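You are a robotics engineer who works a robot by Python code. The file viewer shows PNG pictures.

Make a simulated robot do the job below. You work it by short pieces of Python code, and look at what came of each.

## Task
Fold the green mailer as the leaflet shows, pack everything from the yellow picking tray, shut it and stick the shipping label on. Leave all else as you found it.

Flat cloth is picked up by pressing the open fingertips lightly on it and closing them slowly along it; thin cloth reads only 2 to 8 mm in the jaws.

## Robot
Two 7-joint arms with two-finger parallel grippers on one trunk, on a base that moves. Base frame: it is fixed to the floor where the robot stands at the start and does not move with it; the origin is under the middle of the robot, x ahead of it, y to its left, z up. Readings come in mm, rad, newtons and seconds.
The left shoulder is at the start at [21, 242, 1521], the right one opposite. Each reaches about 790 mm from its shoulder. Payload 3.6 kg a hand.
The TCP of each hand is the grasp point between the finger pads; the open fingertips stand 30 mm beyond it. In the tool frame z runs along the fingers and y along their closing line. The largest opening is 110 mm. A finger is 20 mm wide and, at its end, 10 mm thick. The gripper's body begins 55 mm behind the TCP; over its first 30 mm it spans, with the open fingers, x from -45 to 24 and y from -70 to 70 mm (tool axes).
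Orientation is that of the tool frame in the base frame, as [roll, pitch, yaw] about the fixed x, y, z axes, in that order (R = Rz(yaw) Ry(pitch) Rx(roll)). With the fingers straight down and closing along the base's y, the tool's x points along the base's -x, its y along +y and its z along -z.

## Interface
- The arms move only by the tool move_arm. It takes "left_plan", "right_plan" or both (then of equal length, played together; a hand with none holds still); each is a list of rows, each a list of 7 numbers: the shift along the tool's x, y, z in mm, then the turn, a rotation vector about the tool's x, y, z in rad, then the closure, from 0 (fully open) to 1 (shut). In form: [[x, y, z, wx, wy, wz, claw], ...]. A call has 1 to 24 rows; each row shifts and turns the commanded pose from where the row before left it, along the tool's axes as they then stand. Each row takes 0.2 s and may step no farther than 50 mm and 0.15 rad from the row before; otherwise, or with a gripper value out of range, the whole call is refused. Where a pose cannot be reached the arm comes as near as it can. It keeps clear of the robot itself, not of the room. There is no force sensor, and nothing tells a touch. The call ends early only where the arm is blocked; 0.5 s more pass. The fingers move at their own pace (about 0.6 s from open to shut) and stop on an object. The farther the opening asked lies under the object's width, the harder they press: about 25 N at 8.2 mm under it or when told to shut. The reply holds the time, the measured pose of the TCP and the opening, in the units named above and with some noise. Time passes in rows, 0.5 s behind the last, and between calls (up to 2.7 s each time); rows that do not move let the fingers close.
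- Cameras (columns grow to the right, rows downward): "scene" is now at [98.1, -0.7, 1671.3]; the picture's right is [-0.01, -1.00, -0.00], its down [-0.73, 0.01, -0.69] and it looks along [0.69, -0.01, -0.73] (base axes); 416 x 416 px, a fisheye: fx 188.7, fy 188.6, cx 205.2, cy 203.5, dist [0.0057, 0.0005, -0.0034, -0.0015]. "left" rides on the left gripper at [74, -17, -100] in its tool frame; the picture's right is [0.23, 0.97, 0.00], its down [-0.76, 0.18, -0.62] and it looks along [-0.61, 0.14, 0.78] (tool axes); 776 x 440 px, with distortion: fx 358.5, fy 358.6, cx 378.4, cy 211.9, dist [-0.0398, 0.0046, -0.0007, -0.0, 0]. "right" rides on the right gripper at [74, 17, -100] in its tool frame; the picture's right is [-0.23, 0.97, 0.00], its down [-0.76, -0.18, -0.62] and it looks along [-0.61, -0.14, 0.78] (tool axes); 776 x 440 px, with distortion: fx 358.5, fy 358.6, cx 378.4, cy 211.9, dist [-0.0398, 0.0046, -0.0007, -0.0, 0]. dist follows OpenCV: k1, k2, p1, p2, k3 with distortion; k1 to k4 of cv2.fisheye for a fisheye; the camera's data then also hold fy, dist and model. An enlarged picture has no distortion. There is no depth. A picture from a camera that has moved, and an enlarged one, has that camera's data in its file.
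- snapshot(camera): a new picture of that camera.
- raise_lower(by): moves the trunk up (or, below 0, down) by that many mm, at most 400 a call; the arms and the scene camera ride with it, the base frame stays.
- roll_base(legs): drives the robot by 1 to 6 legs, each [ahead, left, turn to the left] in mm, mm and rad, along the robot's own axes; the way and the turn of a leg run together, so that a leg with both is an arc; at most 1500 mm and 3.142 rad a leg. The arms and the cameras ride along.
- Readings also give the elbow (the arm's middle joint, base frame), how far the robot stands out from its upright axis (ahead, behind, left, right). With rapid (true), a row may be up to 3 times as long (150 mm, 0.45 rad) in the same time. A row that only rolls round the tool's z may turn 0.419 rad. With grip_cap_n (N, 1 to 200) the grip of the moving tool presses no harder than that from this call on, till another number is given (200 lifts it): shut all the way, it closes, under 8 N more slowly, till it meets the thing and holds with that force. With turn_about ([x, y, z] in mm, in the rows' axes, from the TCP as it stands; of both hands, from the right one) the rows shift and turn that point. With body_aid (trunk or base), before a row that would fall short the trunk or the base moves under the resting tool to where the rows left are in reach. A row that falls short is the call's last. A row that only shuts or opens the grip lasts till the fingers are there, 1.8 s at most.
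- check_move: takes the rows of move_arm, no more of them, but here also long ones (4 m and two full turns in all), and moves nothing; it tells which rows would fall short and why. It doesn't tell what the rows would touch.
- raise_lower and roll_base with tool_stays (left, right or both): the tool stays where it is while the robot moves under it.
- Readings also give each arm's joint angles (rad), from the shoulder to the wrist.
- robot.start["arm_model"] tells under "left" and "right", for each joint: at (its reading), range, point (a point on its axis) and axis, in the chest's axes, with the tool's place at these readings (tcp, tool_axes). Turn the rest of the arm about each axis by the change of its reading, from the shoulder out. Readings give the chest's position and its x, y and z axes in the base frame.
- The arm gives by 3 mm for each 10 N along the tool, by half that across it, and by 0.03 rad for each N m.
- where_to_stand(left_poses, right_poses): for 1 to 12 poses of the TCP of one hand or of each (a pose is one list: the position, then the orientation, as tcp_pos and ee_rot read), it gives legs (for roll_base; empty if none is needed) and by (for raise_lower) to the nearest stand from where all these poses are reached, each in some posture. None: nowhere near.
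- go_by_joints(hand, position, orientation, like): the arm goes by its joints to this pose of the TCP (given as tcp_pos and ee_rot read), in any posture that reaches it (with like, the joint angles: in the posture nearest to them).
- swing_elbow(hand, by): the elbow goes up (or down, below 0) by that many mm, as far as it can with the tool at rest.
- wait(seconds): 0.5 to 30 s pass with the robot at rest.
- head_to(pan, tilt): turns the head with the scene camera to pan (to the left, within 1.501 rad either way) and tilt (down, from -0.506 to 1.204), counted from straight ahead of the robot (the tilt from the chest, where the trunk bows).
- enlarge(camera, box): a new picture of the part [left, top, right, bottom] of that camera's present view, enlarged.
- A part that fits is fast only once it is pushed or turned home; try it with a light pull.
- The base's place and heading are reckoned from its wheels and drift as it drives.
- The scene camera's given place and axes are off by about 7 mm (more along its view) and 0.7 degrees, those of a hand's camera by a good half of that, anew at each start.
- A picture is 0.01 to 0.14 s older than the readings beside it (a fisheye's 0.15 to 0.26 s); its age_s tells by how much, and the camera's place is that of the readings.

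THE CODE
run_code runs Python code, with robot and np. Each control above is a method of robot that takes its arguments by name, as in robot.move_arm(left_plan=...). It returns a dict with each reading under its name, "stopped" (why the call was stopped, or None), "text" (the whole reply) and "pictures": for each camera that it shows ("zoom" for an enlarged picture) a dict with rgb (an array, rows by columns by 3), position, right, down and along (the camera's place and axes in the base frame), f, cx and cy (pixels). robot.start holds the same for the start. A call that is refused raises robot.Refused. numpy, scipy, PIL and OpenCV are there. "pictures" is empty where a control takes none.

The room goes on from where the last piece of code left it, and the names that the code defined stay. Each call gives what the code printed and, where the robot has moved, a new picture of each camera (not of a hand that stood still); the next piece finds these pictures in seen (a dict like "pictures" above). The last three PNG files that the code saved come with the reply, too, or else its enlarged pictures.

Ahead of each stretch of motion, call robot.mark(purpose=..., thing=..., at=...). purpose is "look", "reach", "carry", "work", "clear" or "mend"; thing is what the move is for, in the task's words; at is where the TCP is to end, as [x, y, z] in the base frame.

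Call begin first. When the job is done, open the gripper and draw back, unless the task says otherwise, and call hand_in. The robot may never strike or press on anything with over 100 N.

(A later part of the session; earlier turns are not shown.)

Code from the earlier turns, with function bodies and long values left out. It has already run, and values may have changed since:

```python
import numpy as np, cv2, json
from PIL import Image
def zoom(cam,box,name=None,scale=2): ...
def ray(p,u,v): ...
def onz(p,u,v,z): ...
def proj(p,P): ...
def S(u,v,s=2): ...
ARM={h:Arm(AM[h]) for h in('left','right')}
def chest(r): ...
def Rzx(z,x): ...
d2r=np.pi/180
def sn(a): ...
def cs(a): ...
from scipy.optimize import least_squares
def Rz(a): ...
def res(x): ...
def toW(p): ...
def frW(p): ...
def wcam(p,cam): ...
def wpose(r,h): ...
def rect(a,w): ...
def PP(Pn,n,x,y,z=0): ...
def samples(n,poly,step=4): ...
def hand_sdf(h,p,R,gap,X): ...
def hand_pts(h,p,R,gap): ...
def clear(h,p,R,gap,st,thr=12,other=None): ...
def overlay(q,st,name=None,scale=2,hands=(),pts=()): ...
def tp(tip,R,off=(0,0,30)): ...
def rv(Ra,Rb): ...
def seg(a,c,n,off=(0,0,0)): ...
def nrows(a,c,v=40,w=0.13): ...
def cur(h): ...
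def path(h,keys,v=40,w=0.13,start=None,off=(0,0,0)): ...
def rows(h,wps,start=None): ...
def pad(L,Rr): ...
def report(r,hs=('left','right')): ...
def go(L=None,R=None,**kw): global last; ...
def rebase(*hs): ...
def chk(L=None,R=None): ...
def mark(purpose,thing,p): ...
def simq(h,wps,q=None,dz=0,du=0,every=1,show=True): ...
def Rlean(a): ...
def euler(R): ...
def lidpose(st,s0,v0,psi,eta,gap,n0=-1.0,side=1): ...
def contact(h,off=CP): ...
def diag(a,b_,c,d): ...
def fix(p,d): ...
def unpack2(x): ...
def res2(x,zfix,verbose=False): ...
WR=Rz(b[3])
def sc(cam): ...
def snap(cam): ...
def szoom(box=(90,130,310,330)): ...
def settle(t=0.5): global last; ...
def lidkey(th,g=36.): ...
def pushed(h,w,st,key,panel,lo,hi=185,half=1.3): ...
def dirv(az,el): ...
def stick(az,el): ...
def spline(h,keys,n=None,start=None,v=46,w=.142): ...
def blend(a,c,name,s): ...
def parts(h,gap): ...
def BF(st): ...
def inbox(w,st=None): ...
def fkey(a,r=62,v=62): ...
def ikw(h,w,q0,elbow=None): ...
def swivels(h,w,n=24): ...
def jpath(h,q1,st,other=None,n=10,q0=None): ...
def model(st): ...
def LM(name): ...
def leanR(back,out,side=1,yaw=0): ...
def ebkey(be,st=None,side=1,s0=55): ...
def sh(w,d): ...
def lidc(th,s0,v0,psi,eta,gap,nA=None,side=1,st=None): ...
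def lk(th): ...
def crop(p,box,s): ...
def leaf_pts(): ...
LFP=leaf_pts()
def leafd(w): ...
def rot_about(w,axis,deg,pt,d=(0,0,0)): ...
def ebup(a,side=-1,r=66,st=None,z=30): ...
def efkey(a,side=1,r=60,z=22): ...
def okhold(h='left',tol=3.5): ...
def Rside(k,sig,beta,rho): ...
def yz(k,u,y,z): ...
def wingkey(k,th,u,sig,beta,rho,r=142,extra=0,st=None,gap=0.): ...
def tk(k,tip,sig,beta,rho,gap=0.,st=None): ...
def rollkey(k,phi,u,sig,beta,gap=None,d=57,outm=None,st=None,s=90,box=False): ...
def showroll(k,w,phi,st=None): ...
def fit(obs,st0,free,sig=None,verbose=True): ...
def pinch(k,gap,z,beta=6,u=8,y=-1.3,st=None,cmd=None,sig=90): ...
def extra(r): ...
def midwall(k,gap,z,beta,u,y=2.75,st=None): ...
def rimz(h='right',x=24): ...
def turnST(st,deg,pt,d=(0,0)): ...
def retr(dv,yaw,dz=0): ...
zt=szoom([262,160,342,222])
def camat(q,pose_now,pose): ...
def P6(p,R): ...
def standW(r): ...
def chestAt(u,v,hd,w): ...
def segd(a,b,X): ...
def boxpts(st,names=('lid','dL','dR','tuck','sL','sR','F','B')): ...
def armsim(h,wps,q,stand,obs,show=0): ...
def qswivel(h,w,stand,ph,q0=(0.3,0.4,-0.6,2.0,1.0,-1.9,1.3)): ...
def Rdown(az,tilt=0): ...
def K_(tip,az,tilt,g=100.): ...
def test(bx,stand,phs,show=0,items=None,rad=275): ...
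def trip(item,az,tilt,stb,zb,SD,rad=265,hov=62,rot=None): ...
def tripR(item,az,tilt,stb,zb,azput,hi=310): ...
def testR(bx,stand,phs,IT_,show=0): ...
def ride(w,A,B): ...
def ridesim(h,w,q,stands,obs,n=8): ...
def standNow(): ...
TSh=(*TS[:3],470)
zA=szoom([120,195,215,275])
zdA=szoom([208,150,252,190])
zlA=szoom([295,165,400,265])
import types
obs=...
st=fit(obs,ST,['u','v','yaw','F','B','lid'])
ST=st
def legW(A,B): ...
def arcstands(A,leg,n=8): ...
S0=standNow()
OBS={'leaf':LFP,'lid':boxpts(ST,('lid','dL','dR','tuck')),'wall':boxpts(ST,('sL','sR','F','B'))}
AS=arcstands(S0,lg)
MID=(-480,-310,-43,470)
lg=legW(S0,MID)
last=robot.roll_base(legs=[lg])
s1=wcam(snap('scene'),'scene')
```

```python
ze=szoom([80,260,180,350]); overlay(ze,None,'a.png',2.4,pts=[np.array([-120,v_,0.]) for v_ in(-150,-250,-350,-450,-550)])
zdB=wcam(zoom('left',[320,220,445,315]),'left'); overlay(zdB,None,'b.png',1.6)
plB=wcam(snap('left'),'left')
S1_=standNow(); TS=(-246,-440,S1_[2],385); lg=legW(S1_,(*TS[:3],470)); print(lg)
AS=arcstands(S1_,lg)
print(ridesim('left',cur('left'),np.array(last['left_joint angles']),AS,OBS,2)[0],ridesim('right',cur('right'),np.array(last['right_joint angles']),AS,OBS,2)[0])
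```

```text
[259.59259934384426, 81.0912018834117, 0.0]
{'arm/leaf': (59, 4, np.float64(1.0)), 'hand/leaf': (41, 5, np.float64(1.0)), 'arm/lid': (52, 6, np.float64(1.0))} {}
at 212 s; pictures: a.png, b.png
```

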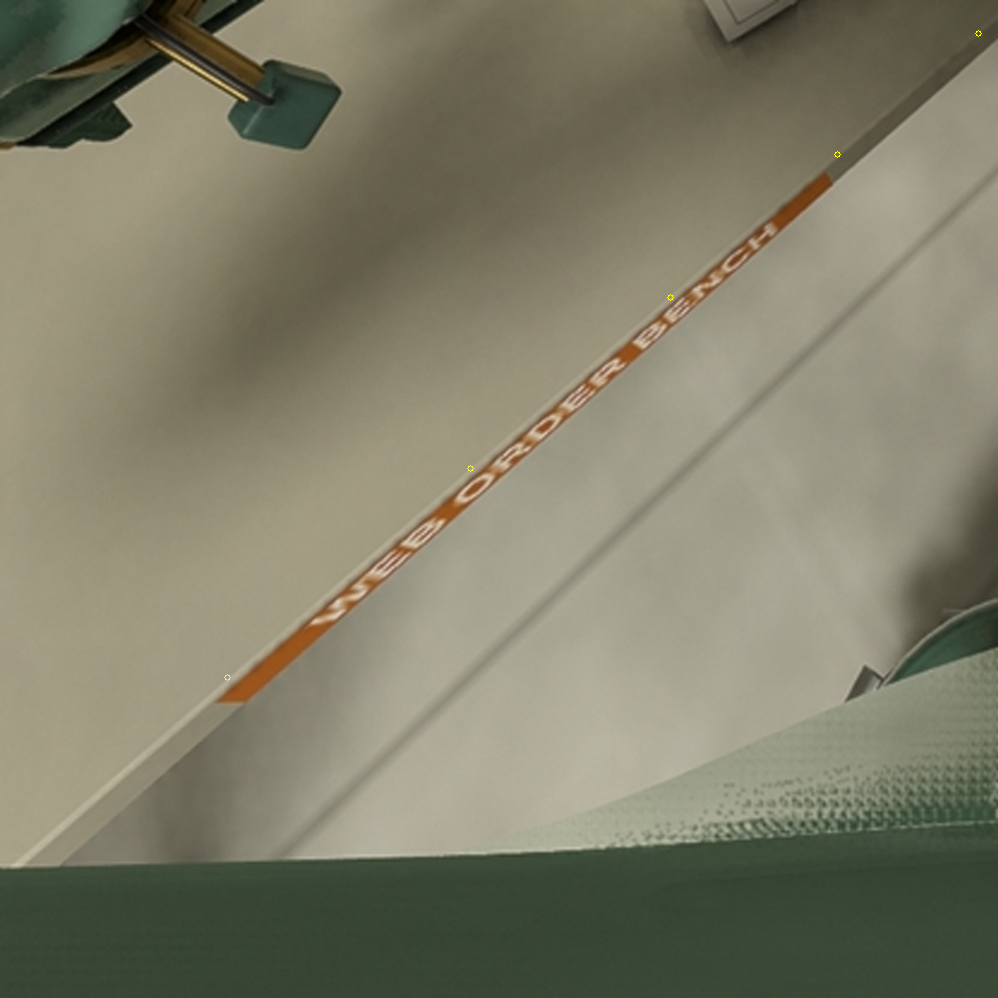

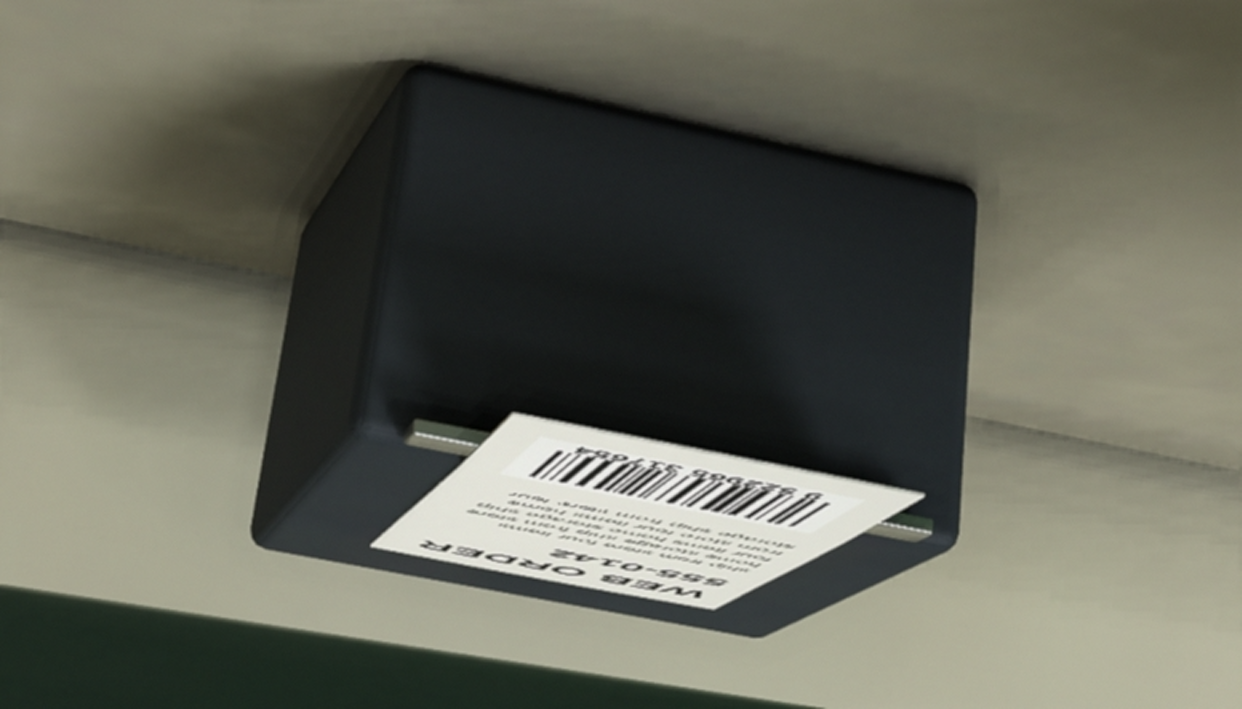

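```python
import warnings; warnings.simplefilter('ignore')
for P_,R_ in (((440,-697,35),Rdown(90)),((440,-620,35),Rdown(180)),((480,-500,35),Rdown(180)),((500,-400,35),Rdown(180)),((520,-400,150),Rdown(180)),((560,-450,250),Rdown(180)),((540,-450,320),Rdown(180)),((720,-450,560),Rzx([1,0,0.01],[0,0,1])),((740,-500,640),Rzx([1,0,0.01],[0,0,1]))):
    r=robot.where_to_stand(left_poses=[P6(P_,R_)]); print(P_,standW(r))
```

```text
(440, -697, 35) ([-221.0, -472.0], -74, -100.0)
(440, -620, 35) ([-218.0, -578.0], -43, -100.0)
(480, -500, 35) ([-221.0, -472.0], -58, -100.0)
(500, -400, 35) ([-221.0, -472.0], -58, -100.0)
(520, -400, 150) ([-221.0, -472.0], -58, -100.0)
(560, -450, 250) ([-221.0, -472.0], -58, -100.0)
(540, -450, 320) ([-221.0, -472.0], -58, -100.0)
(720, -450, 560) ([-221.0, -472.0], -58, -100.0)
(740, -500, 640) None
at 212 s; pictures: scene
```

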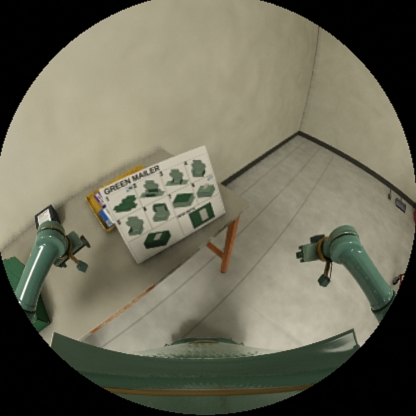

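```python
last=robot.raise_lower(by=-75); rebase('left','right'); report(last); S1_=standNow(); print(np.round(S1_,1))
TS=(-240,-432,S1_[2],S1_[3]); lg=legW(S1_,TS); AS=arcstands(S1_,lg)
a=ridesim('left',cur('left'),np.array(last['left_joint angles']),AS,OBS,2)[0]; print(lg,a,ride(cur('left'),S1_,TS)[0].round(),ride(cur('right'),S1_,TS)[0].round())
```

```text
t 213.2 stopped: None | []
 left: tcp [  69.1 -270.7   70.7] err [0. 0. 0.] rot [0. 0. 0.] gap 103.7 q [-0.073, 0.887, -0.007, 2.248, 1.134, -2.063, 1.997] elbow [-115.  -12.  196.]
 right: tcp [-440.3 -816.8   57.4] err [0. 0. 0.] rot [0. 0. 0.] gap 20.4 q [0.077, 1.143, -0.398, 2.313, 1.077, -1.503, 1.292] elbow [-785. -760.  253.]
[-490.2 -320.   -43.5  397.7]
[258.5305327536024, 90.98606319904738, 0.0] {'arm/leaf': (59, 4, np.float64(1.0)), 'hand/leaf': (53, 4, np.float64(1.0)), 'arm/lid': (17, 6, np.float64(1.0)), 'arm/wall': (70, 1, np.float64(1.0))} [ 319. -383.   71.] [-190. -929.   57.]
at 213 s; pictures: scene, right, left
```

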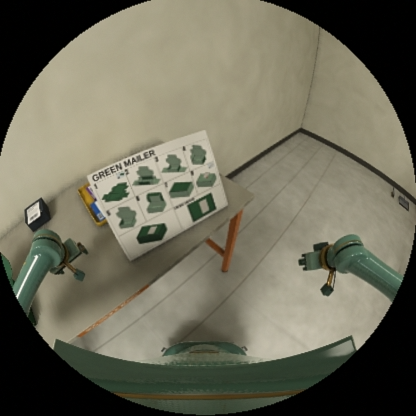

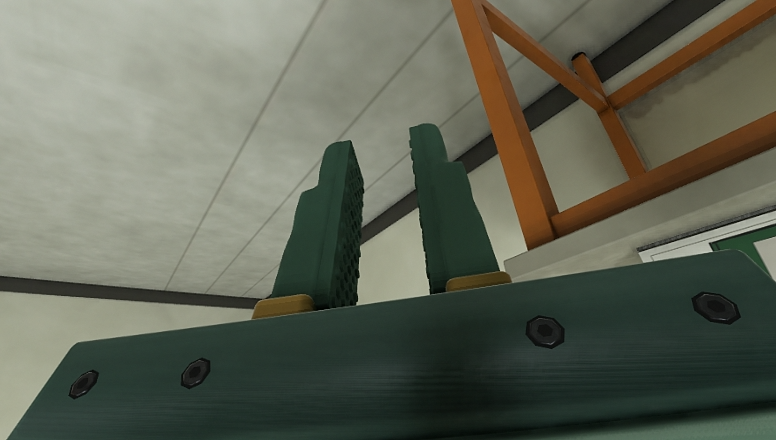

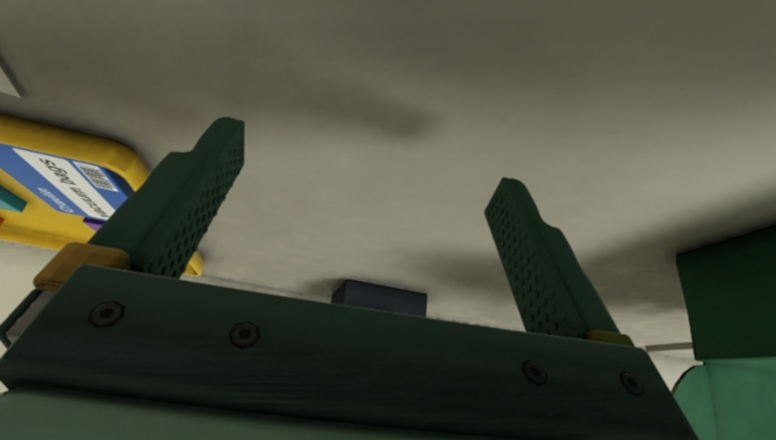

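```python
TS=(-240,-440,S1_[2],S1_[3]); lg=legW(S1_,TS); AS=arcstands(S1_,lg); SD=chestAt(*TS)
q0=np.array(last['left_joint angles']); c_,C_=chestAt(*S1_)
def picks():
    st_=(300,-622); K=[K_((275,-478,70),180,0),K_((270,-478,5),180,0),K_((272,-480,45),180,0),K_((*st_,45),180,0),K_((*st_,18),180,0),K_((*st_,55),180,0),
       K_((440,-697,55),90,20),K_((440,-697,5),90,20),K_((440,-697,55),90,20),K_((*st_,60),180,20),K_((*st_,30),180,20),K_((*st_,70),180,20),
       K_((414,-480,55),180,8),K_((414,-480,5),180,8),K_((414,-480,65),180,8),K_((*st_,70),180,8),K_((*st_,42),180,8),K_((*st_,5),180,0),K_((*st_,35),180,0),K_((290,-420,40),185,0)]
    return spline('left',K,start=ride(cur('left'),S1_,TS))
PK=picks()
for ph in(45,55,65,75,85):
    q=qswivel('left',cur('left'),(c_,C_),ph,q0); el=c_+C_@ARM['left'].fk(q)[2][3]
    a,q2=ridesim('left',cur('left'),q,AS,OBS,2); Q,wr=armsim('left',PK,q2,SD,OBS); print(ph,q.round(2),el.round(),{k:v[0] for k,v in a.items()},'\n     ',{k:v for k,v in wr.items() if v[0]<(70 if '/' in k else 30) and not(k=='miss' and v[0]>-2)},len(PK))
```

```text
45 [-0.1  0.7  0.1  2.2  1.1 -2.2  1.9] [-153.  -40.  149.] {'arm/leaf': 54, 'hand/leaf': 48, 'arm/lid': 68, 'arm/wall': 67} 
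      {'q6': (-46, 93), 'lim': (0, 17), 'reach': (15, 39), 'arm/leaf': (-55, 82), 'hand/leaf': (56, 3)} 94
55 [-0.1  0.8  0.   2.2  1.1 -2.1  1.9] [-129.  -18.  179.] {'arm/leaf': 54, 'hand/leaf': 48, 'arm/lid': 37, 'arm/wall': 65} 
      {'miss': (-3, 76), 'q6': (-46, 93), 'lim': (0, 76), 'reach': (15, 39), 'arm/leaf': (-55, 82), 'hand/leaf': (56, 3), 'arm/lid': (54, 0)} 94
65 [-0.1  1.  -0.1  2.2  1.1 -2.   2. ] [-104.   -3.  213.] {'arm/leaf': 54, 'hand/leaf': 48, 'arm/lid': 14} 
      {'q6': (-46, 89), 'lim': (0, 77), 'reach': (15, 39), 'arm/leaf': (3, 63), 'hand/leaf': (56, 3), 'arm/lid': (34, 0)} 94
75 [-0.   1.1 -0.2  2.2  1.2 -1.9  2.1] [-79.   6. 249.] {'arm/leaf': 54, 'hand/leaf': 48, 'arm/lid': 10} 
      {'q6': (-46, 89), 'lim': (0, 78), 'reach': (15, 39), 'arm/leaf': (10, 39), 'hand/leaf': (56, 3), 'arm/lid': (32, 0)} 94
85 [ 0.1  1.3 -0.4  2.2  1.2 -1.8  2.2] [-57.   6. 288.] {'arm/leaf': 54, 'hand/leaf': 48, 'arm/lid': 32} 
      {'q6': (-35, 89), 'lim': (11, 81), 'reach': (15, 39), 'arm/leaf': (13, 39), 'hand/leaf': (56, 3), 'arm/lid': (46, 0)} 94
at 213 s; pictures: none, as the robot has not moved
```

```python
def swiv(h,q,stand):
    c,C=stand; P=c+ARM[h].fk(q)[2]@C.T; d=P[5]-P[1]; d/=np.linalg.norm(d); e=P[3]-P[1]; e-=d*(e@d)
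    e1=np.array([0,0,-1.]);e1-=d*(e1@d);e1/=np.linalg.norm(e1); e2=np.cross([0,0,1],d)*(1 if h=='left' else -1); e2/=np.linalg.norm(e2); return np.degrees(np.arctan2(e@e2,e@e1))
for ph in(95,105):
    q=qswivel('left',cur('left'),(c_,C_),ph,q0); el=c_+C_@ARM['left'].fk(q)[2][3]
    a,q2=ridesim('left',cur('left'),q,AS,OBS,2); Q,wr=armsim('left',PK,q2,SD,OBS,6 if ph==95 else 0); print(ph,q.round(2),el.round(),{k:v[0] for k,v in a.items()},'\n     ',{k:v for k,v in wr.items() if v[0]<(70 if '/' in k else 30) and not(k=='miss' and v[0]>-2)})
    print([round(swiv('left',q,SD)) for q in Q[::4]])
```

```text
0 [ 308. -415.   83.] [0.53, 1.31, -0.78, 2.23, 1.33, -1.78, 2.27] el [ 220. -135.  311.] {'lim': 28}
6 [ 272. -478.   68.] [0.67, 1.07, -0.78, 2.02, 1.75, -1.96, 2.16] el [ 231. -191.  261.] {'q6': 44}
12 [ 290. -567.   75.] [0.89, 0.78, -0.87, 1.76, 1.78, -2.13, 2.23] el [ 243. -283.  237.] {'q6': 27}
18 [ 301. -623.   85.] [0.99, 0.62, -0.88, 1.58, 1.75, -2.18, 2.13] el [ 242. -339.  235.] {'q6': 22}
24 [ 341. -641.   85.] [0.97, 0.58, -0.77, 1.47, 1.57, -2.04, 1.44] el [ 236. -348.  228.] {'q6': 36}
30 [ 403. -669.   84.] [1.05, 0.49, -0.7, 1.14, 1.45, -1.81, 0.62] el [ 238. -381.  241.] {}
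36 [ 439. -686.   83.] [1.16, 0.41, -0.65, 0.81, 1.46, -1.64, -0.15] el [ 239. -412.  263.] {'reach': 28, 'arm/leaf': 32}
42 [ 438. -686.   84.] [1.13, 0.43, -0.65, 0.88, 1.43, -1.63, -0.06] el [ 239. -404.  257.] {'reach': 35, 'arm/leaf': 35}
48 [ 391. -666.   87.] [0.95, 0.55, -0.69, 1.36, 1.31, -1.73, 0.77] el [ 233. -353.  224.] {}
54 [ 324. -637.   88.] [0.83, 0.59, -0.74, 1.72, 1.28, -2.04, 1.62] el [ 220. -328.  202.] {'q6': 36}
60 [ 290. -622.   88.] [0.82, 0.52, -0.78, 1.8, 1.42, -2.42, 2.4] el [ 210. -343.  192.] {'q6': -2, 'lim': 45}
66 [ 341. -562.   96.] [0.75, 0.68, -0.6, 1.79, 1.52, -2.34, 2.18] el [ 221. -292.  204.] {'q6': 6}
72 [ 410. -480.   35.] [0.6, 0.77, -0.4, 1.52, 1.4, -2.01, 1.67] el [ 212. -248.  200.] {'q6': 39}
78 [ 346. -560.   99.] [0.8, 0.69, -0.58, 1.7, 1.66, -2.36, 2.16] el [ 228. -295.  212.] {'q6': 4}
84 [ 300. -622.   35.] [0.79, 0.47, -0.64, 1.48, 1.53, -2.24, 2.09] el [ 201. -353.  184.] {'q6': 16}
90 [ 296. -542.   70.] [0.68, 0.72, -0.57, 1.8, 1.77, -2.34, 2.28] el [ 215. -270.  199.] {'q6': 6}
93 [ 290. -420.   70.] [0.25, 1.05, -0.27, 2.05, 1.77, -2.1, 2.11] el [ 192. -149.  238.] {'q6': 30}
95 [ 0.5  1.4 -0.8  2.2  1.1 -1.6  2.3] [-36.  -1. 327.] {'arm/leaf': 54, 'hand/leaf': 48, 'arm/lid': 60} 
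      {'q6': (-8, 63), 'lim': (28, 0), 'reach': (15, 39), 'arm/leaf': (18, 39), 'hand/leaf': (56, 3), 'arm/lid': (45, 93)}
[88, 75, 74, 64, 58, 57, 54, 50, 47, 45, 44, 47, 50, 51, 51, 49, 49, 54, 53, 53, 50, 44, 48, 62]
105 [ 1.4  1.4 -1.8  2.2  1.1 -1.5  2.4] [-18. -15. 365.] {'arm/leaf': 54, 'hand/leaf': 48, 'arm/lid': 76} 
      {'lim': (28, 0), 'reach': (15, 39), 'arm/leaf': (40, 39), 'hand/leaf': (56, 3)}
[102, 97, 99, 96, 94, 93, 90, 87, 83, 79, 78, 83, 87, 89, 90, 91, 91, 93, 97, 93, 90, 89, 90, 96]
at 213 s; pictures: none, as the robot has not moved
```

```python
last=robot.swing_elbow(hand='left',by=180); rebase('left'); report(last)
S1_=standNow(); TS=(-240,-440,S1_[2],S1_[3]); lg=legW(S1_,TS); AS=arcstands(S1_,lg)
SDn=(frW(chest(last)[0]),WR.T@chest(last)[1]); print('swivel',swiv('left',np.array(last['left_joint angles']),SDn))
a,q2=ridesim('left',cur('left'),np.array(last['left_joint angles']),AS,OBS,2); print(a)
if all(v[0]>35 for k,v in a.items() if '/' in k):
    last=robot.roll_base(legs=[lg]); rebase('left','right'); report(last); print(np.round(standNow(),1)); print(extra(last))
    settle(0.5)
```

```text
t 216.2 stopped: None | []
 left: tcp [  70.1 -271.    69.3] err [0. 0. 0.] rot [0. 0. 0.] gap 103.7 q [1.557, 1.426, -2.014, 2.241, 1.115, -1.487, 2.372] elbow [-15. -18. 370.]
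 right: tcp [-439.6 -817.5   55.7] err [ 0.7 -0.7 -1.7] rot [ 0.  1. -0.] gap 20.4 q [0.077, 1.138, -0.4, 2.306, 1.073, -1.501, 1.285] elbow [-787. -757.  252.]
swivel 107.2764309316713
{'arm/leaf': (55, 4, np.float64(1.0)), 'hand/leaf': (49, 4, np.float64(1.0))}
t 219.4 stopped: None | []
 left: tcp [ 314.8 -386.7   69.5] err [0. 0. 0.] rot [0. 0. 0.] gap 103.7 q [1.555, 1.426, -2.011, 2.241, 1.117, -1.489, 2.37] elbow [ 231. -135.  374.]
 right: tcp [-192.3 -934.9   55.7] err [0. 0. 0.] rot [0. 0. 0.] gap 20.4 q [0.077, 1.136, -0.4, 2.306, 1.073, -1.501, 1.285] elbow [-539. -877.  251.]
[-248.7 -440.5  -43.5  397.7]
['time_s: 219.4']
at 220 s; pictures: scene, right, left
```

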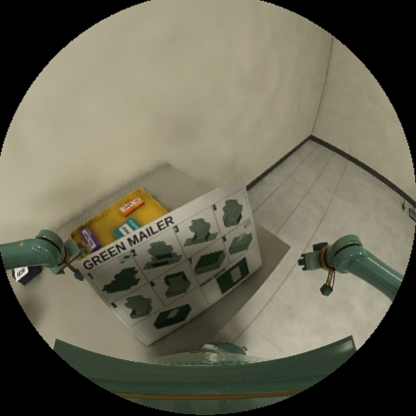

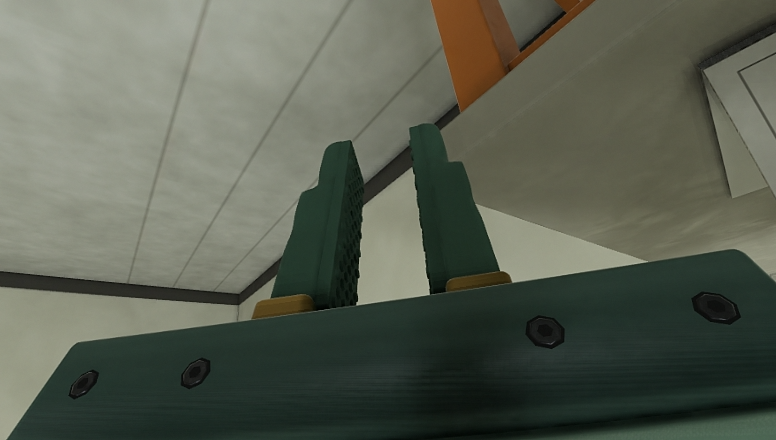

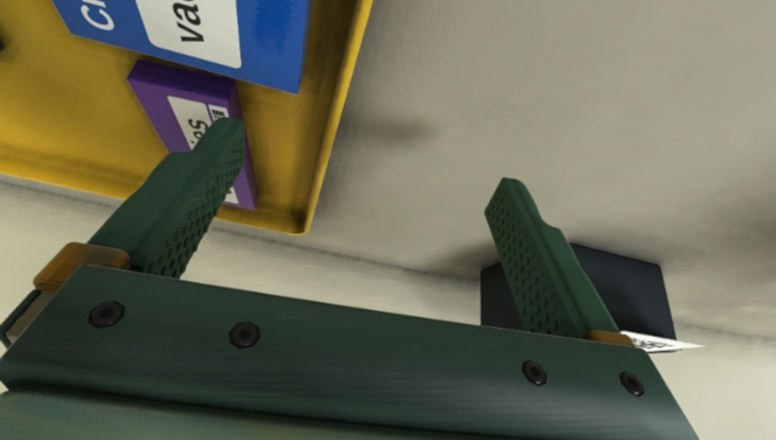

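```python
zl=szoom([60,170,300,360]); overlay(zl,None,'a.png',2.4,pts=[np.array(p,float) for p in((122,-454,268),(66,-868,269),(-77,-865,0),(-15,-447,0),(-120,-983,0))])
ztC=szoom([65,185,175,265]); overlay(ztC,None,'b.png',2.4)
plC=wcam(snap('left'),'left'); overlay(plC,None,'c.png',1.6)
```

```text
at 220 s; pictures: a.png, b.png, c.png
```

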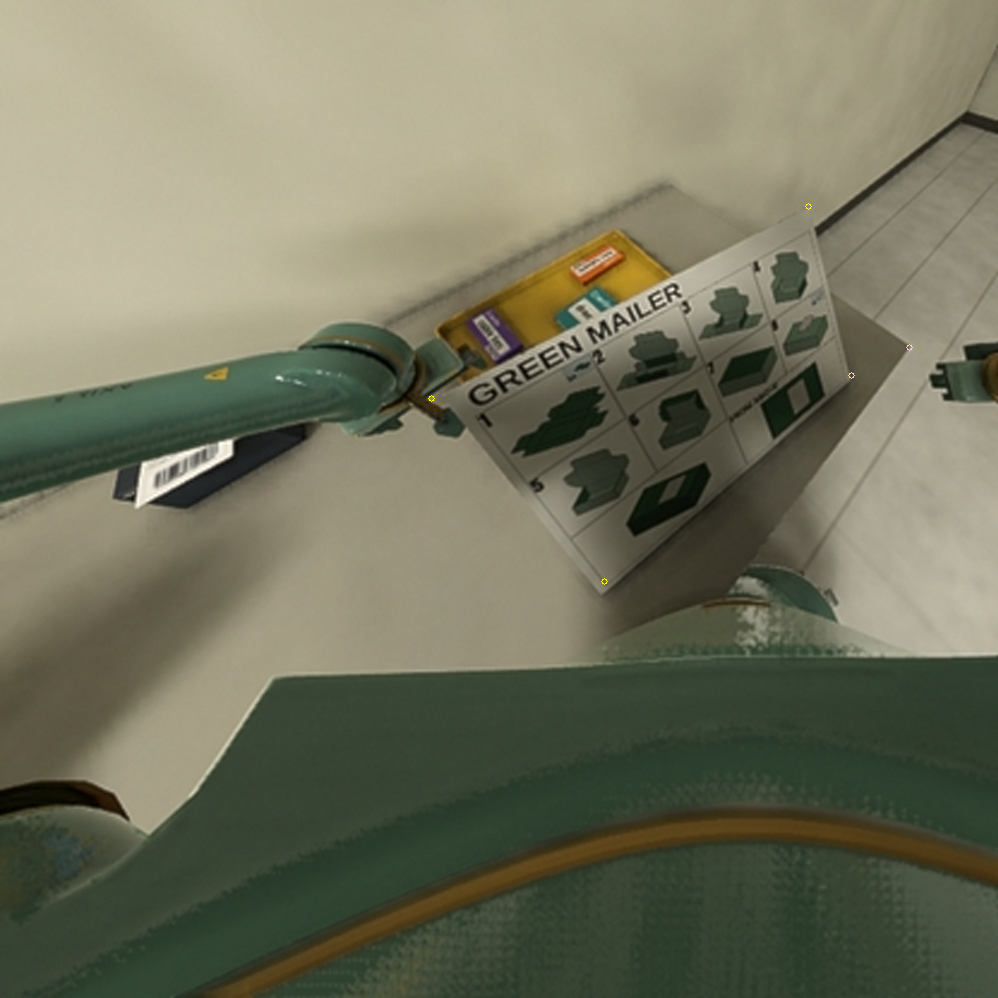

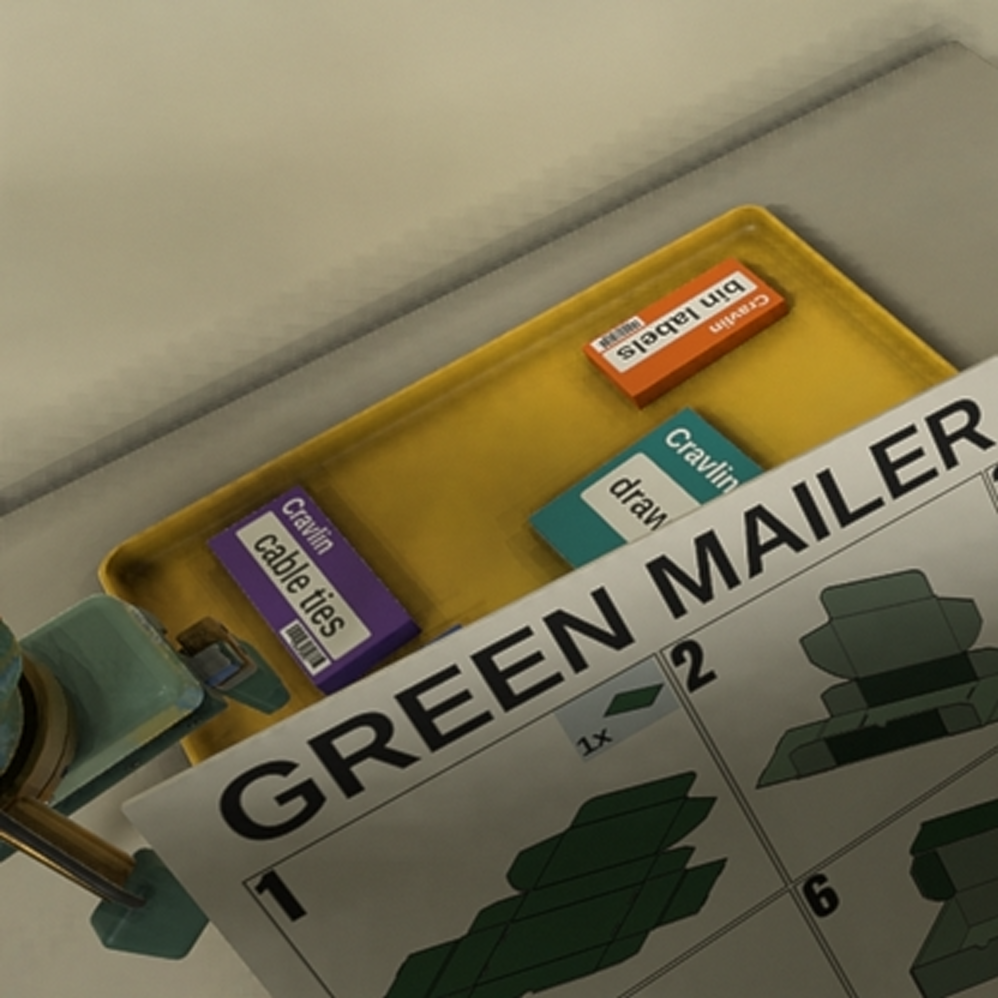

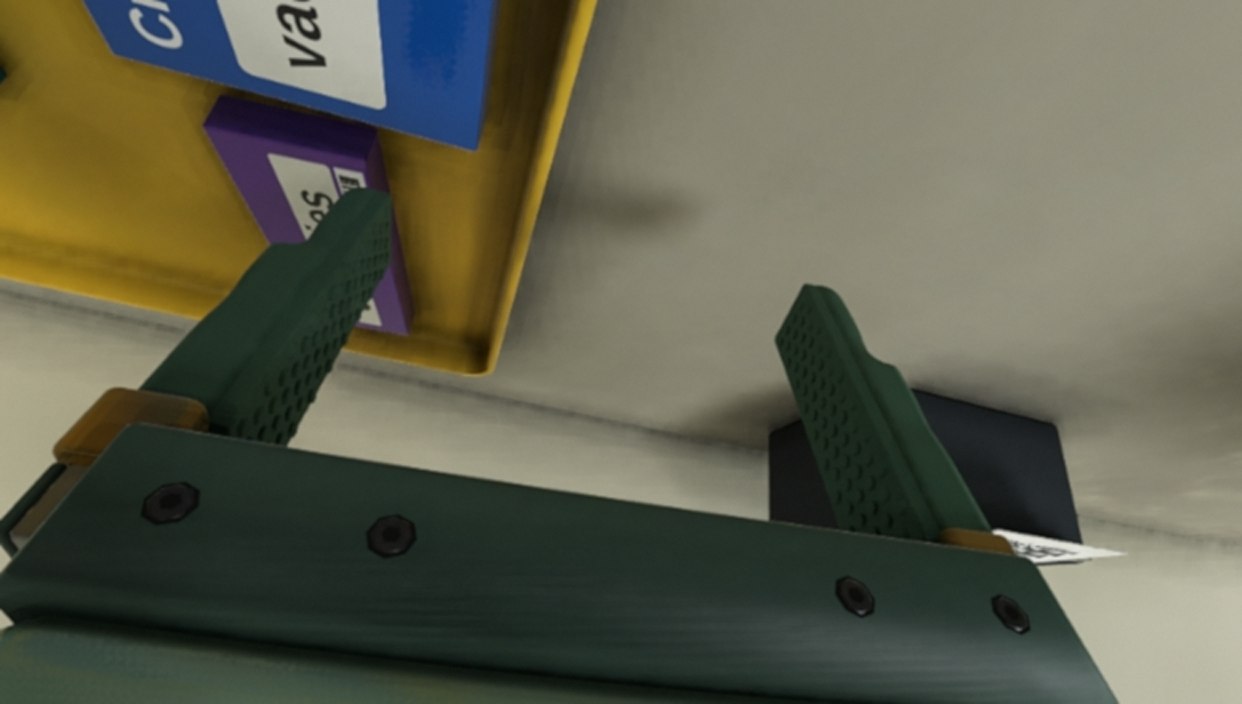

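```python
def SDnow(): return (frW(chest(last)[0]),WR.T@chest(last)[1])
def pre(h,W_,obs=None,show=0):
    Q,wr=armsim(h,W_,np.array(last[h+'_joint angles']),SDnow(),obs or OBS,show); print(len(W_),'rows',{k:v for k,v in wr.items() if v[0]<(70 if '/' in k else 30) and not(k=='miss' and v[0]>-2)},'swivel',round(swiv(h,Q[-1],SDnow())),Q[-1].round(2))
    return all(v[0]>18 for k,v in wr.items() if k.endswith(('leaf',))) and wr['miss'][0]>-2
hv=K_((268,-478,72),180,0,100.); W_=spline('left',[hv])
if pre('left',W_):
    mark('reach','blue pack from the picking tray',hv[0]); go(L=W_)
plD=wcam(snap('left'),'left'); overlay(plD,None,'a.png',1.6)
```

```text
4 rows {'lim': (29, 0), 'hand/leaf': (51, 3)} swivel 101 [ 1.7  1.2 -1.9  2.1  1.8 -1.5  2.1]
t 221.2 stopped: None | []
 left: tcp [ 268.5 -478.   104.2] err [0.5 0.  2.2] rot [1. 5. 1.] gap 100.7 q [1.663, 1.197, -1.869, 2.07, 1.838, -1.525, 2.103] elbow [ 262. -204.  381.]
 right: tcp [-192.1 -935.2   55.4] err [ 0.2 -0.2 -0.3] rot [3. 3. 2.] gap 20.4 q [0.077, 1.136, -0.4, 2.306, 1.073, -1.501, 1.285] elbow [-537. -879.  252.]
at 221 s; pictures: scene, left, a.png
```

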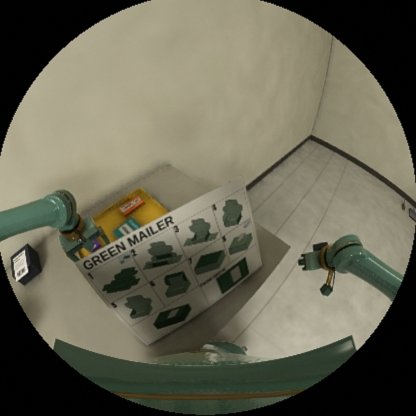

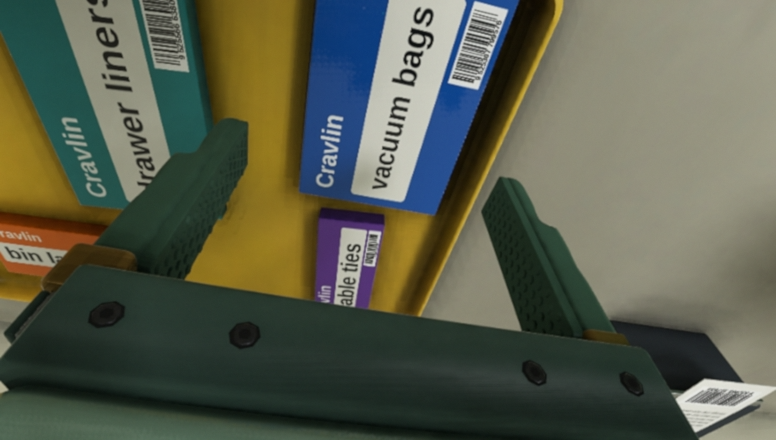

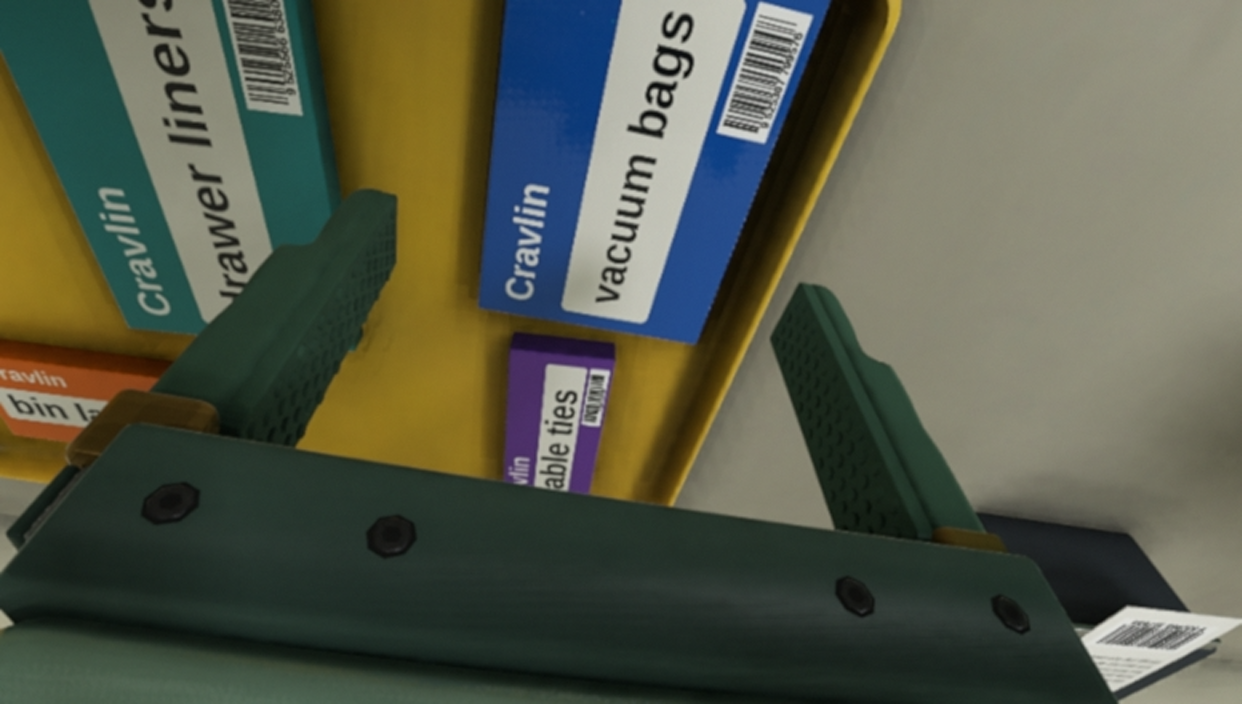

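```python
NM=['blue','purple','teal','orange']
def corner(p,c,fl):
    u,v,yw,Lu,Lv,top=p; x=(1 if c[0]=='B' else -1)*Lu/2; y=(1 if c[1]=='L' else -1)*Lv/2
    return np.array([u+x*cs(yw)-y*sn(yw),v+x*sn(yw)+y*cs(yw),fl if c.endswith('b') else top])
OB=[(plD,1.6,None,{'blue':{'BR':(480,306),'BL':(697,343),'BR-FR':(505,0),'BL-FL':(829,0)},'purple':{'FR':(511,350),'FL':(615,359),'FRb':(513,333),'FLb':(614,343)},'teal':{'BR':(130,328),'BR-FR':(0,58),'BLb-FLb':(313,0)}}),
 (plC,1.6,None,{'blue':{'BR':(113,54),'BL':(476,150),'BL-FL':(498,0),'BR-FR':(83,0)},'purple':{'FR':(204,126),'FRb':(219,96),'FL':(367,160),'FLb':(377,125),'BL':(408,333)}}),
 (ztC,2.4,0,{'purple':{'BL':(208,540),'BR':(300,483),'FR':(411,618),'FL':(315,680),'FLb':(328,693),'FRb':(420,634)},'orange':{'BL':(583,347),'BR':(733,258),'FR':(786,299),'FL':(633,393),'FLb':(640,408),'FRb':(788,314)},'teal':{'BL':(529,519),'BR':(688,406)}}),
 (zt,2.4,1,{'purple':{'BL':(179,365),'BR':(250,358),'FR':(347,491),'FL':(273,498),'FLb':(270,512)},'blue':{'BL':(228,519),'BR':(389,513),'FR':(504,697),'FL':(330,701)},'teal':{'BL':(452,467),'BR':(608,454),'FL':(612,667),'FLb':(606,681)},'orange':{'BL':(505,364),'BR':(668,355),'FR':(719,414),'FL':(554,423),'FLb':(548,437)}})]
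X0=np.r_[270,-478,0,132,87,15, 414,-480,5,120,44,15, 300,-622,5,152,92,15, 440,-697,3,56,100,15, 3, np.zeros(8)]
def resI(x,OB,pr_=False):
    o=[]; fl=x[24]
    for q,s,k,D in OB:
        for n,E in D.items():
            p=x[6*NM.index(n):][:6]; out={}
            for c,uv in E.items():
                def pt(cc):
                    X=corner(p,cc,fl)
                    if k is not None: d=x[25+4*k:][:4]; X=Rz(d[3]*d2r)@(X-[350,-580,0])+[350,-580,0]+d[:3]
                    return X
                if '-' in c:
                    A,B=[pt(t) for t in c.split('-')]; o_,d_=ray(q,*S(*uv,s)); nn=np.cross(B-A,d_); e=[(A-o_)@nn/np.linalg.norm(nn)]
                else:
                    X=pt(c); e=list((proj(q,X)[0]-S(*uv,s))*np.linalg.norm(X-q['position'])/q['f'])
                o+=[t*(1.5 if k is None else 1) for t in e]; out[c]=np.round(e,1).tolist()
            if pr_: print(n,out)
    return np.r_[o,x[25:29]/[4,4,3,.5],x[29:33]/[10,10,3,1]]
so=least_squares(resI,X0,args=(OB,),loss='soft_l1',f_scale=1.); XI=so.x; resI(XI,OB,True)
sd=np.sqrt(np.diag(np.linalg.inv(so.jac.T@so.jac)))
for i,n in enumerate(NM): print(n,XI[6*i:6*i+6].round(1),sd[6*i:6*i+6].round(1))
print(XI[24:].round(1))
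# tray rim beside the blue pack
for q,P_ in((plD,((700,440),(790,280),(880,60))),(plC,((530,200),(570,80)))):
    print([onz(q,*S(*p,1.6),18).round() for p in P_])
```

```text
blue {'BR': [-0.1, -0.7], 'BL': [-0.5, -1.0], 'BR-FR': [-0.7], 'BL-FL': [0.0]}
purple {'FR': [-0.3, -1.5], 'FL': [-0.5, -0.5], 'FRb': [0.3, -0.9], 'FLb': [-0.1, -0.4]}
teal {'BR': [-0.2, -0.6], 'BR-FR': [-0.6], 'BLb-FLb': [1.0]}
blue {'BR': [0.3, 0.3], 'BL': [0.5, 0.9], 'BL-FL': [0.7], 'BR-FR': [0.1]}
purple {'FR': [0.1, 0.0], 'FRb': [0.4, 1.0], 'FL': [-0.6, 0.4], 'FLb': [-0.2, 2.8], 'BL': [0.7, 1.1]}
purple {'BL': [0.4, -0.5], 'BR': [-0.4, 0.9], 'FR': [-0.1, -0.0], 'FL': [0.6, 2.0], 'FLb': [-0.2, 0.8], 'FRb': [0.5, -2.7]}
orange {'BL': [0.1, -0.8], 'BR': [0.2, -0.4], 'FR': [-0.6, 0.7], 'FL': [0.1, 1.2], 'FLb': [-0.2, -0.1], 'FRb': [1.0, -0.5]}
teal {'BL': [-1.3, -1.0], 'BR': [-0.4, 0.0]}
purple {'BL': [0.7, -0.5], 'BR': [0.5, 0.6], 'FR': [0.8, -0.0], 'FL': [-0.8, -0.3], 'FLb': [-3.1, 0.0]}
blue {'BL': [-0.2, 0.1], 'BR': [0.5, 0.0], 'FR': [2.5, -1.4], 'FL': [-0.7, 0.7]}
teal {'BL': [-1.3, 0.7], 'BR': [0.4, -0.3], 'FL': [1.6, -0.2], 'FLb': [-1.1, 0.1]}
orange {'BL': [0.6, 0.4], 'BR': [-2.3, 0.8], 'FR': [0.5, -0.7], 'FL': [0.5, -0.5], 'FLb': [-1.7, 0.3]}
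blue [ 265.6 -470.1    1.8  131.2   89.    14.6] [1.  0.4 0.3 1.6 0.7 0.7]
purple [ 409.4 -470.1    5.6  119.8   44.    13.7] [0.9 0.4 0.3 1.  0.4 0.7]
teal [ 299.6 -617.3    6.2  151.4   95.    13.6] [1.2 1.  0.5 1.5 1.3 1.3]
orange [ 437.5 -686.5    3.5   54.3   99.3   14.2] [1.6 1.1 0.5 1.1 0.8 1.1]
[ 3.1 -0.3 -0.6 -1.1 -0.3  2.5 -7.9  2.  -0.7]
[array([ 384., -403.,   18.]), array([ 291., -400.,   18.]), array([ 213., -407.,   18.])]
[array([ 338., -407.,   18.]), array([ 295., -406.,   18.])]
at 221 s; pictures: none, as the robot has not moved
```

```python
zr=wcam(zoom('left',[420,40,580,220]),'left')
def rimline(q,s,a,b):
    o,d1=ray(q,*S(*a,s)); _,d2=ray(q,*S(*b,s)); n=np.cross(d1,d2); return n/np.linalg.norm(n),o
im=overlay(zr,None,None,1.6,pts=[np.array([265,v_,z_]) for v_ in(-425.6,-420,-415,-410,-405,-400) for z_ in(3,)]+[np.array([290,v_,18.]) for v_ in(-420,-415,-410,-405,-400)])
Image.fromarray(np.clip((im/255.)**.7*255,0,255).astype(np.uint8)).save('a.png')
im=overlay(plC,None,None,3.2,pts=[np.array([330,v_,3.]) for v_ in(-425,-420,-415,-410,-405,-400)]+[np.array([350,v_,18.]) for v_ in(-420,-415,-410,-405,-400)])[0:800,700:1400]
Image.fromarray(np.clip((im/255.)**.7*255,0,255).astype(np.uint8)).save('b.png')
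print(plC['position'],plD['position'])
```

```text
[ 207.4 -413.   119.5] [ 194.4 -494.1  198.6]
at 221 s; pictures: a.png, b.png
```

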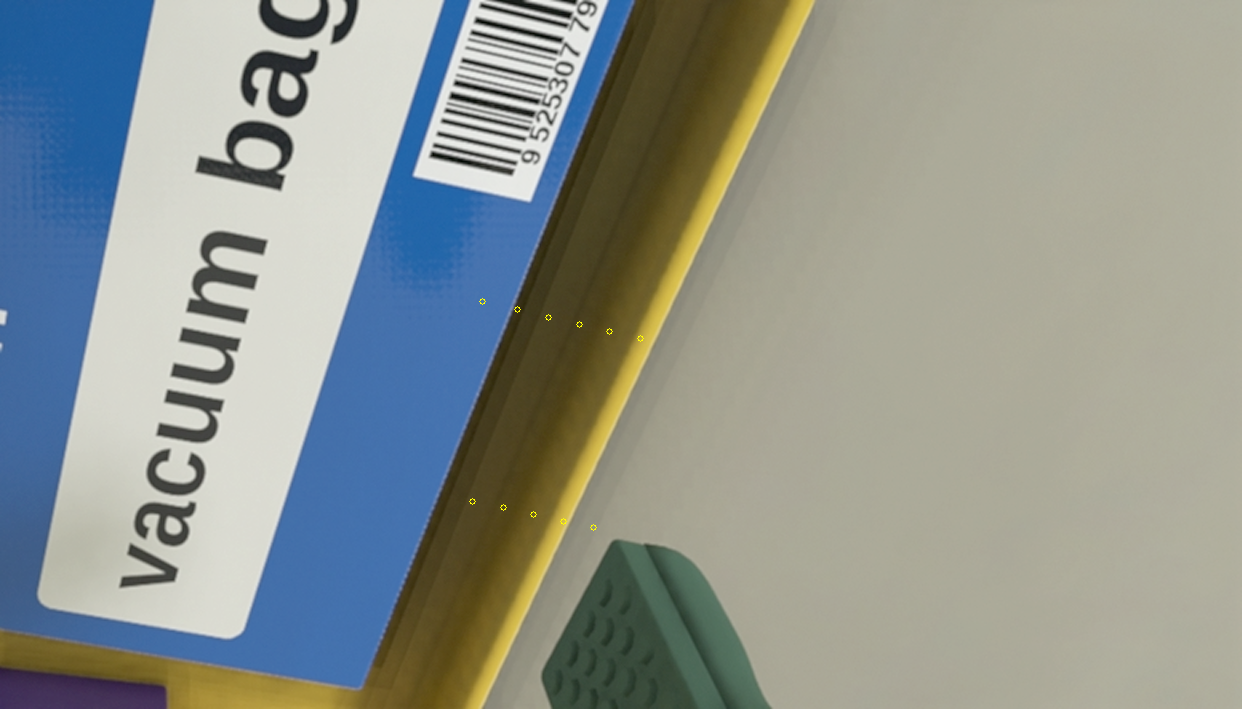

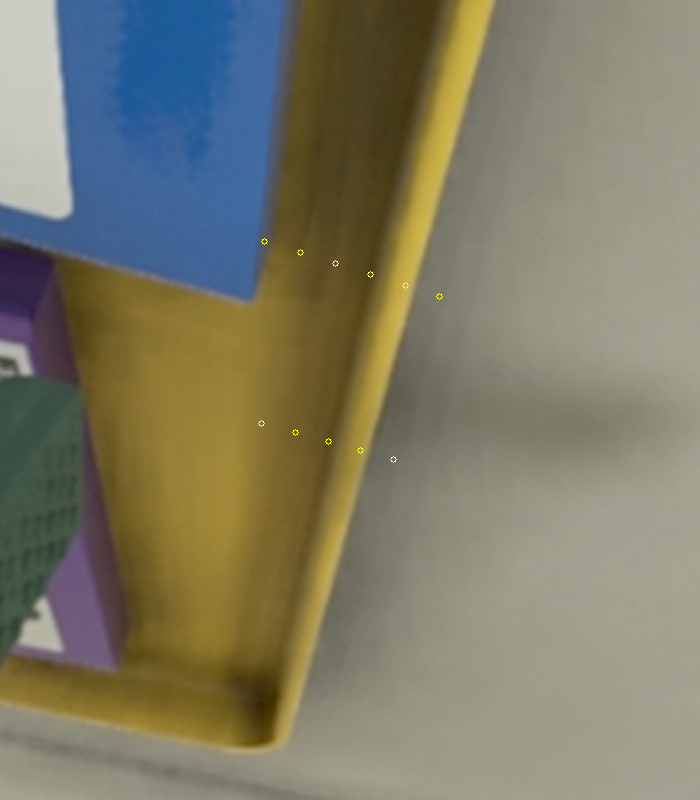

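```python
def item(n): return XI[6*NM.index(n):][:6]
b=item('blue'); t_=item('teal')
pk=K_((b[0],b[1]-.5,4.2),180+b[2],0,97.); ab=K_((b[0],b[1]-.5,30),180+b[2],0,97.)
W_=[blend(cur('left'),ab,.55) if False else K_((b[0]+.8,b[1]-2.5,48),180+b[2]*.7,0,97.),ab,K_((b[0],b[1]-.5,14),180+b[2],0,97.),pk]
mark('reach','blue pack from the picking tray',pk[0]); go(L=W_)
e=wpose(last,'left')[0]-pk[0]
if np.abs(e).max()<3.2:
    go(L=[(pk[0],pk[1],82.)]*2)
pl=wcam(snap('left'),'left'); overlay(pl,None,'a.png',1.6)
```

```text
t 222.4 stopped: None | []
 left: tcp [ 265.4 -469.2   34.3] err [-0.2  1.4  0.1] rot [-1. -3.  0.] gap 96.9 q [1.525, 1.154, -1.941, 1.995, 1.625, -1.319, 2.087] elbow [ 264. -211.  360.]
 right: tcp [-192.1 -935.2   55.5] err [ 0.1 -0.3 -0.2] rot [3. 3. 2.] gap 20.4 q [0.077, 1.138, -0.398, 2.307, 1.075, -1.503, 1.286] elbow [-540. -879.  251.]
t 223.1 stopped: None | []
 left: tcp [ 265.7 -469.4   34.6] err [0.1 1.2 0.4] rot [-1. -3.  0.] gap 88.1 q [1.525, 1.154, -1.941, 1.995, 1.627, -1.319, 2.087] elbow [ 265. -213.  358.]
 right: tcp [-192.1 -935.2   55.4] err [ 0.1 -0.3 -0.3] rot [ 1.  3. -0.] gap 20.4 q [0.077, 1.138, -0.398, 2.307, 1.075, -1.503, 1.286] elbow [-540. -879.  251.]
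at 223 s; pictures: scene, left, a.png
```

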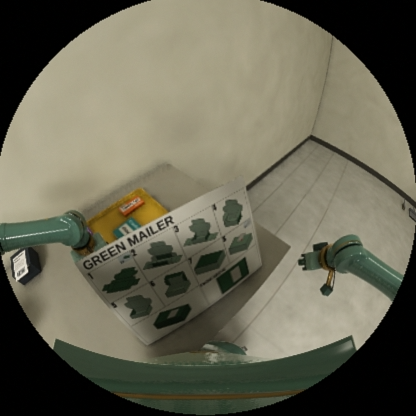

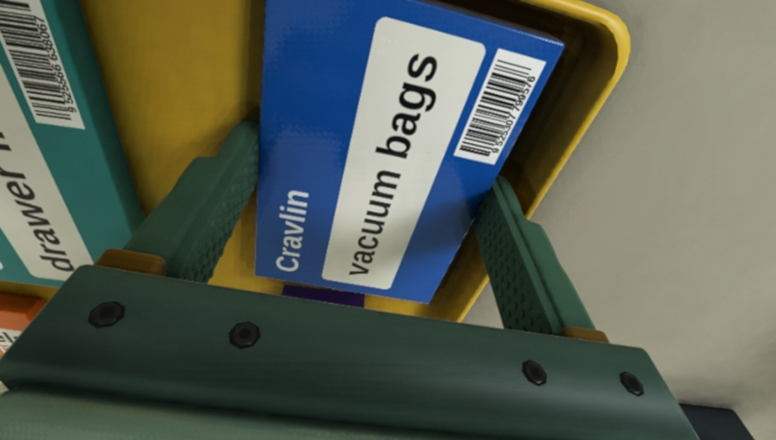

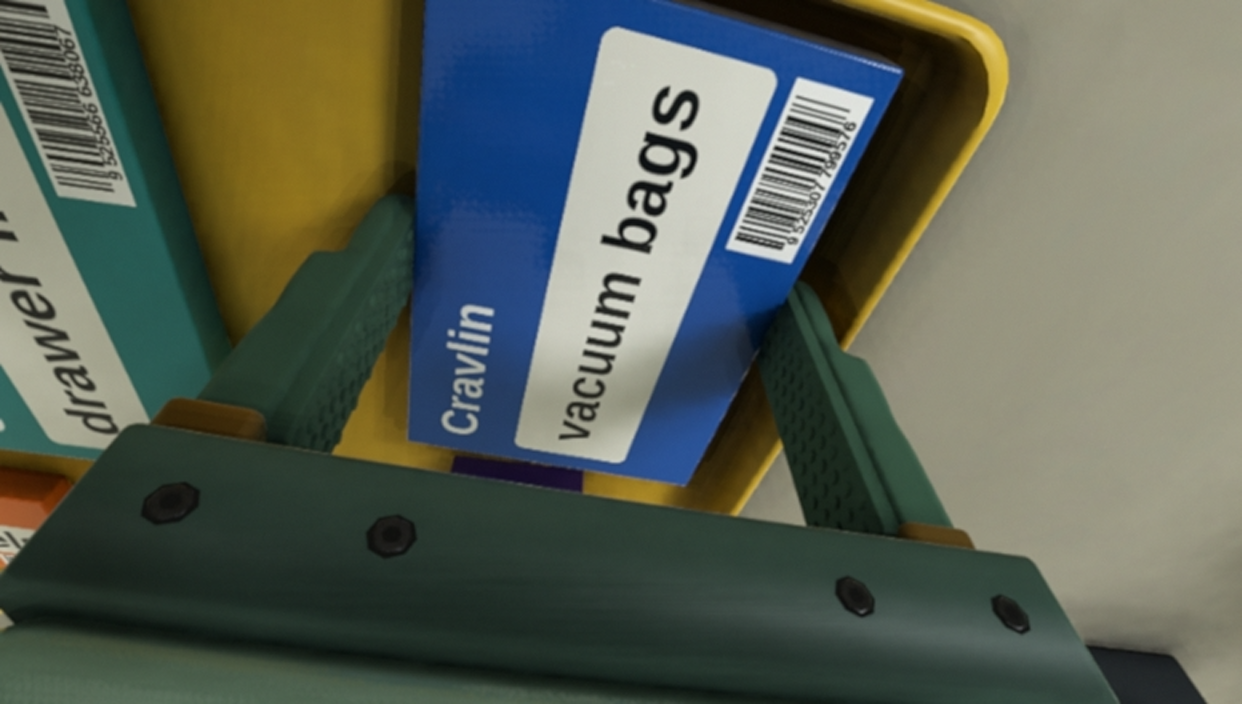

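```python
az=180+t_[2]
K=[K_((b[0]+1,b[1]-3,24),180+b[2],0,82.),K_((b[0]+10,b[1]-40,36),180+b[2]+1,0,82.),K_((t_[0]-3,t_[1]+14,32),az,0,82.),K_((t_[0],t_[1]-.7,24),az,0,82.),K_((t_[0],t_[1]-.7,16),az,0,82.)]
W_=[K_((b[0],b[1]-.5,14),180+b[2],0,82.)]; W_+=spline('left',K[:-1],start=W_[0],v=40)+[K[-1]]
if pre('left',W_):
    mark('carry','blue pack from the picking tray',W_[-1][0]); go(L=W_)
pl=wcam(snap('left'),'left'); overlay(pl,None,'a.png',1.6,pts=[corner(t_,c,3) for c in('BL','BR','FL','FR')])
```

```text
7 rows {} swivel 103 [ 1.6  0.7 -1.9  1.5  1.9 -1.4  2.1]
t 225.0 stopped: None | []
 left: tcp [ 300.6 -619.7   46.5] err [ 1.  -1.7  0.5] rot [-1. -0. -7.] gap 88.1 q [1.545, 0.702, -1.838, 1.501, 1.866, -1.408, 2.098] elbow [ 279. -352.  345.]
 right: tcp [-192.1 -935.1   55.5] err [ 0.2 -0.1 -0.2] rot [-0.  1.  1.] gap 20.4 q [0.077, 1.138, -0.398, 2.307, 1.075, -1.503, 1.286] elbow [-538. -878.  254.]
at 225 s; pictures: scene, left, a.png
```

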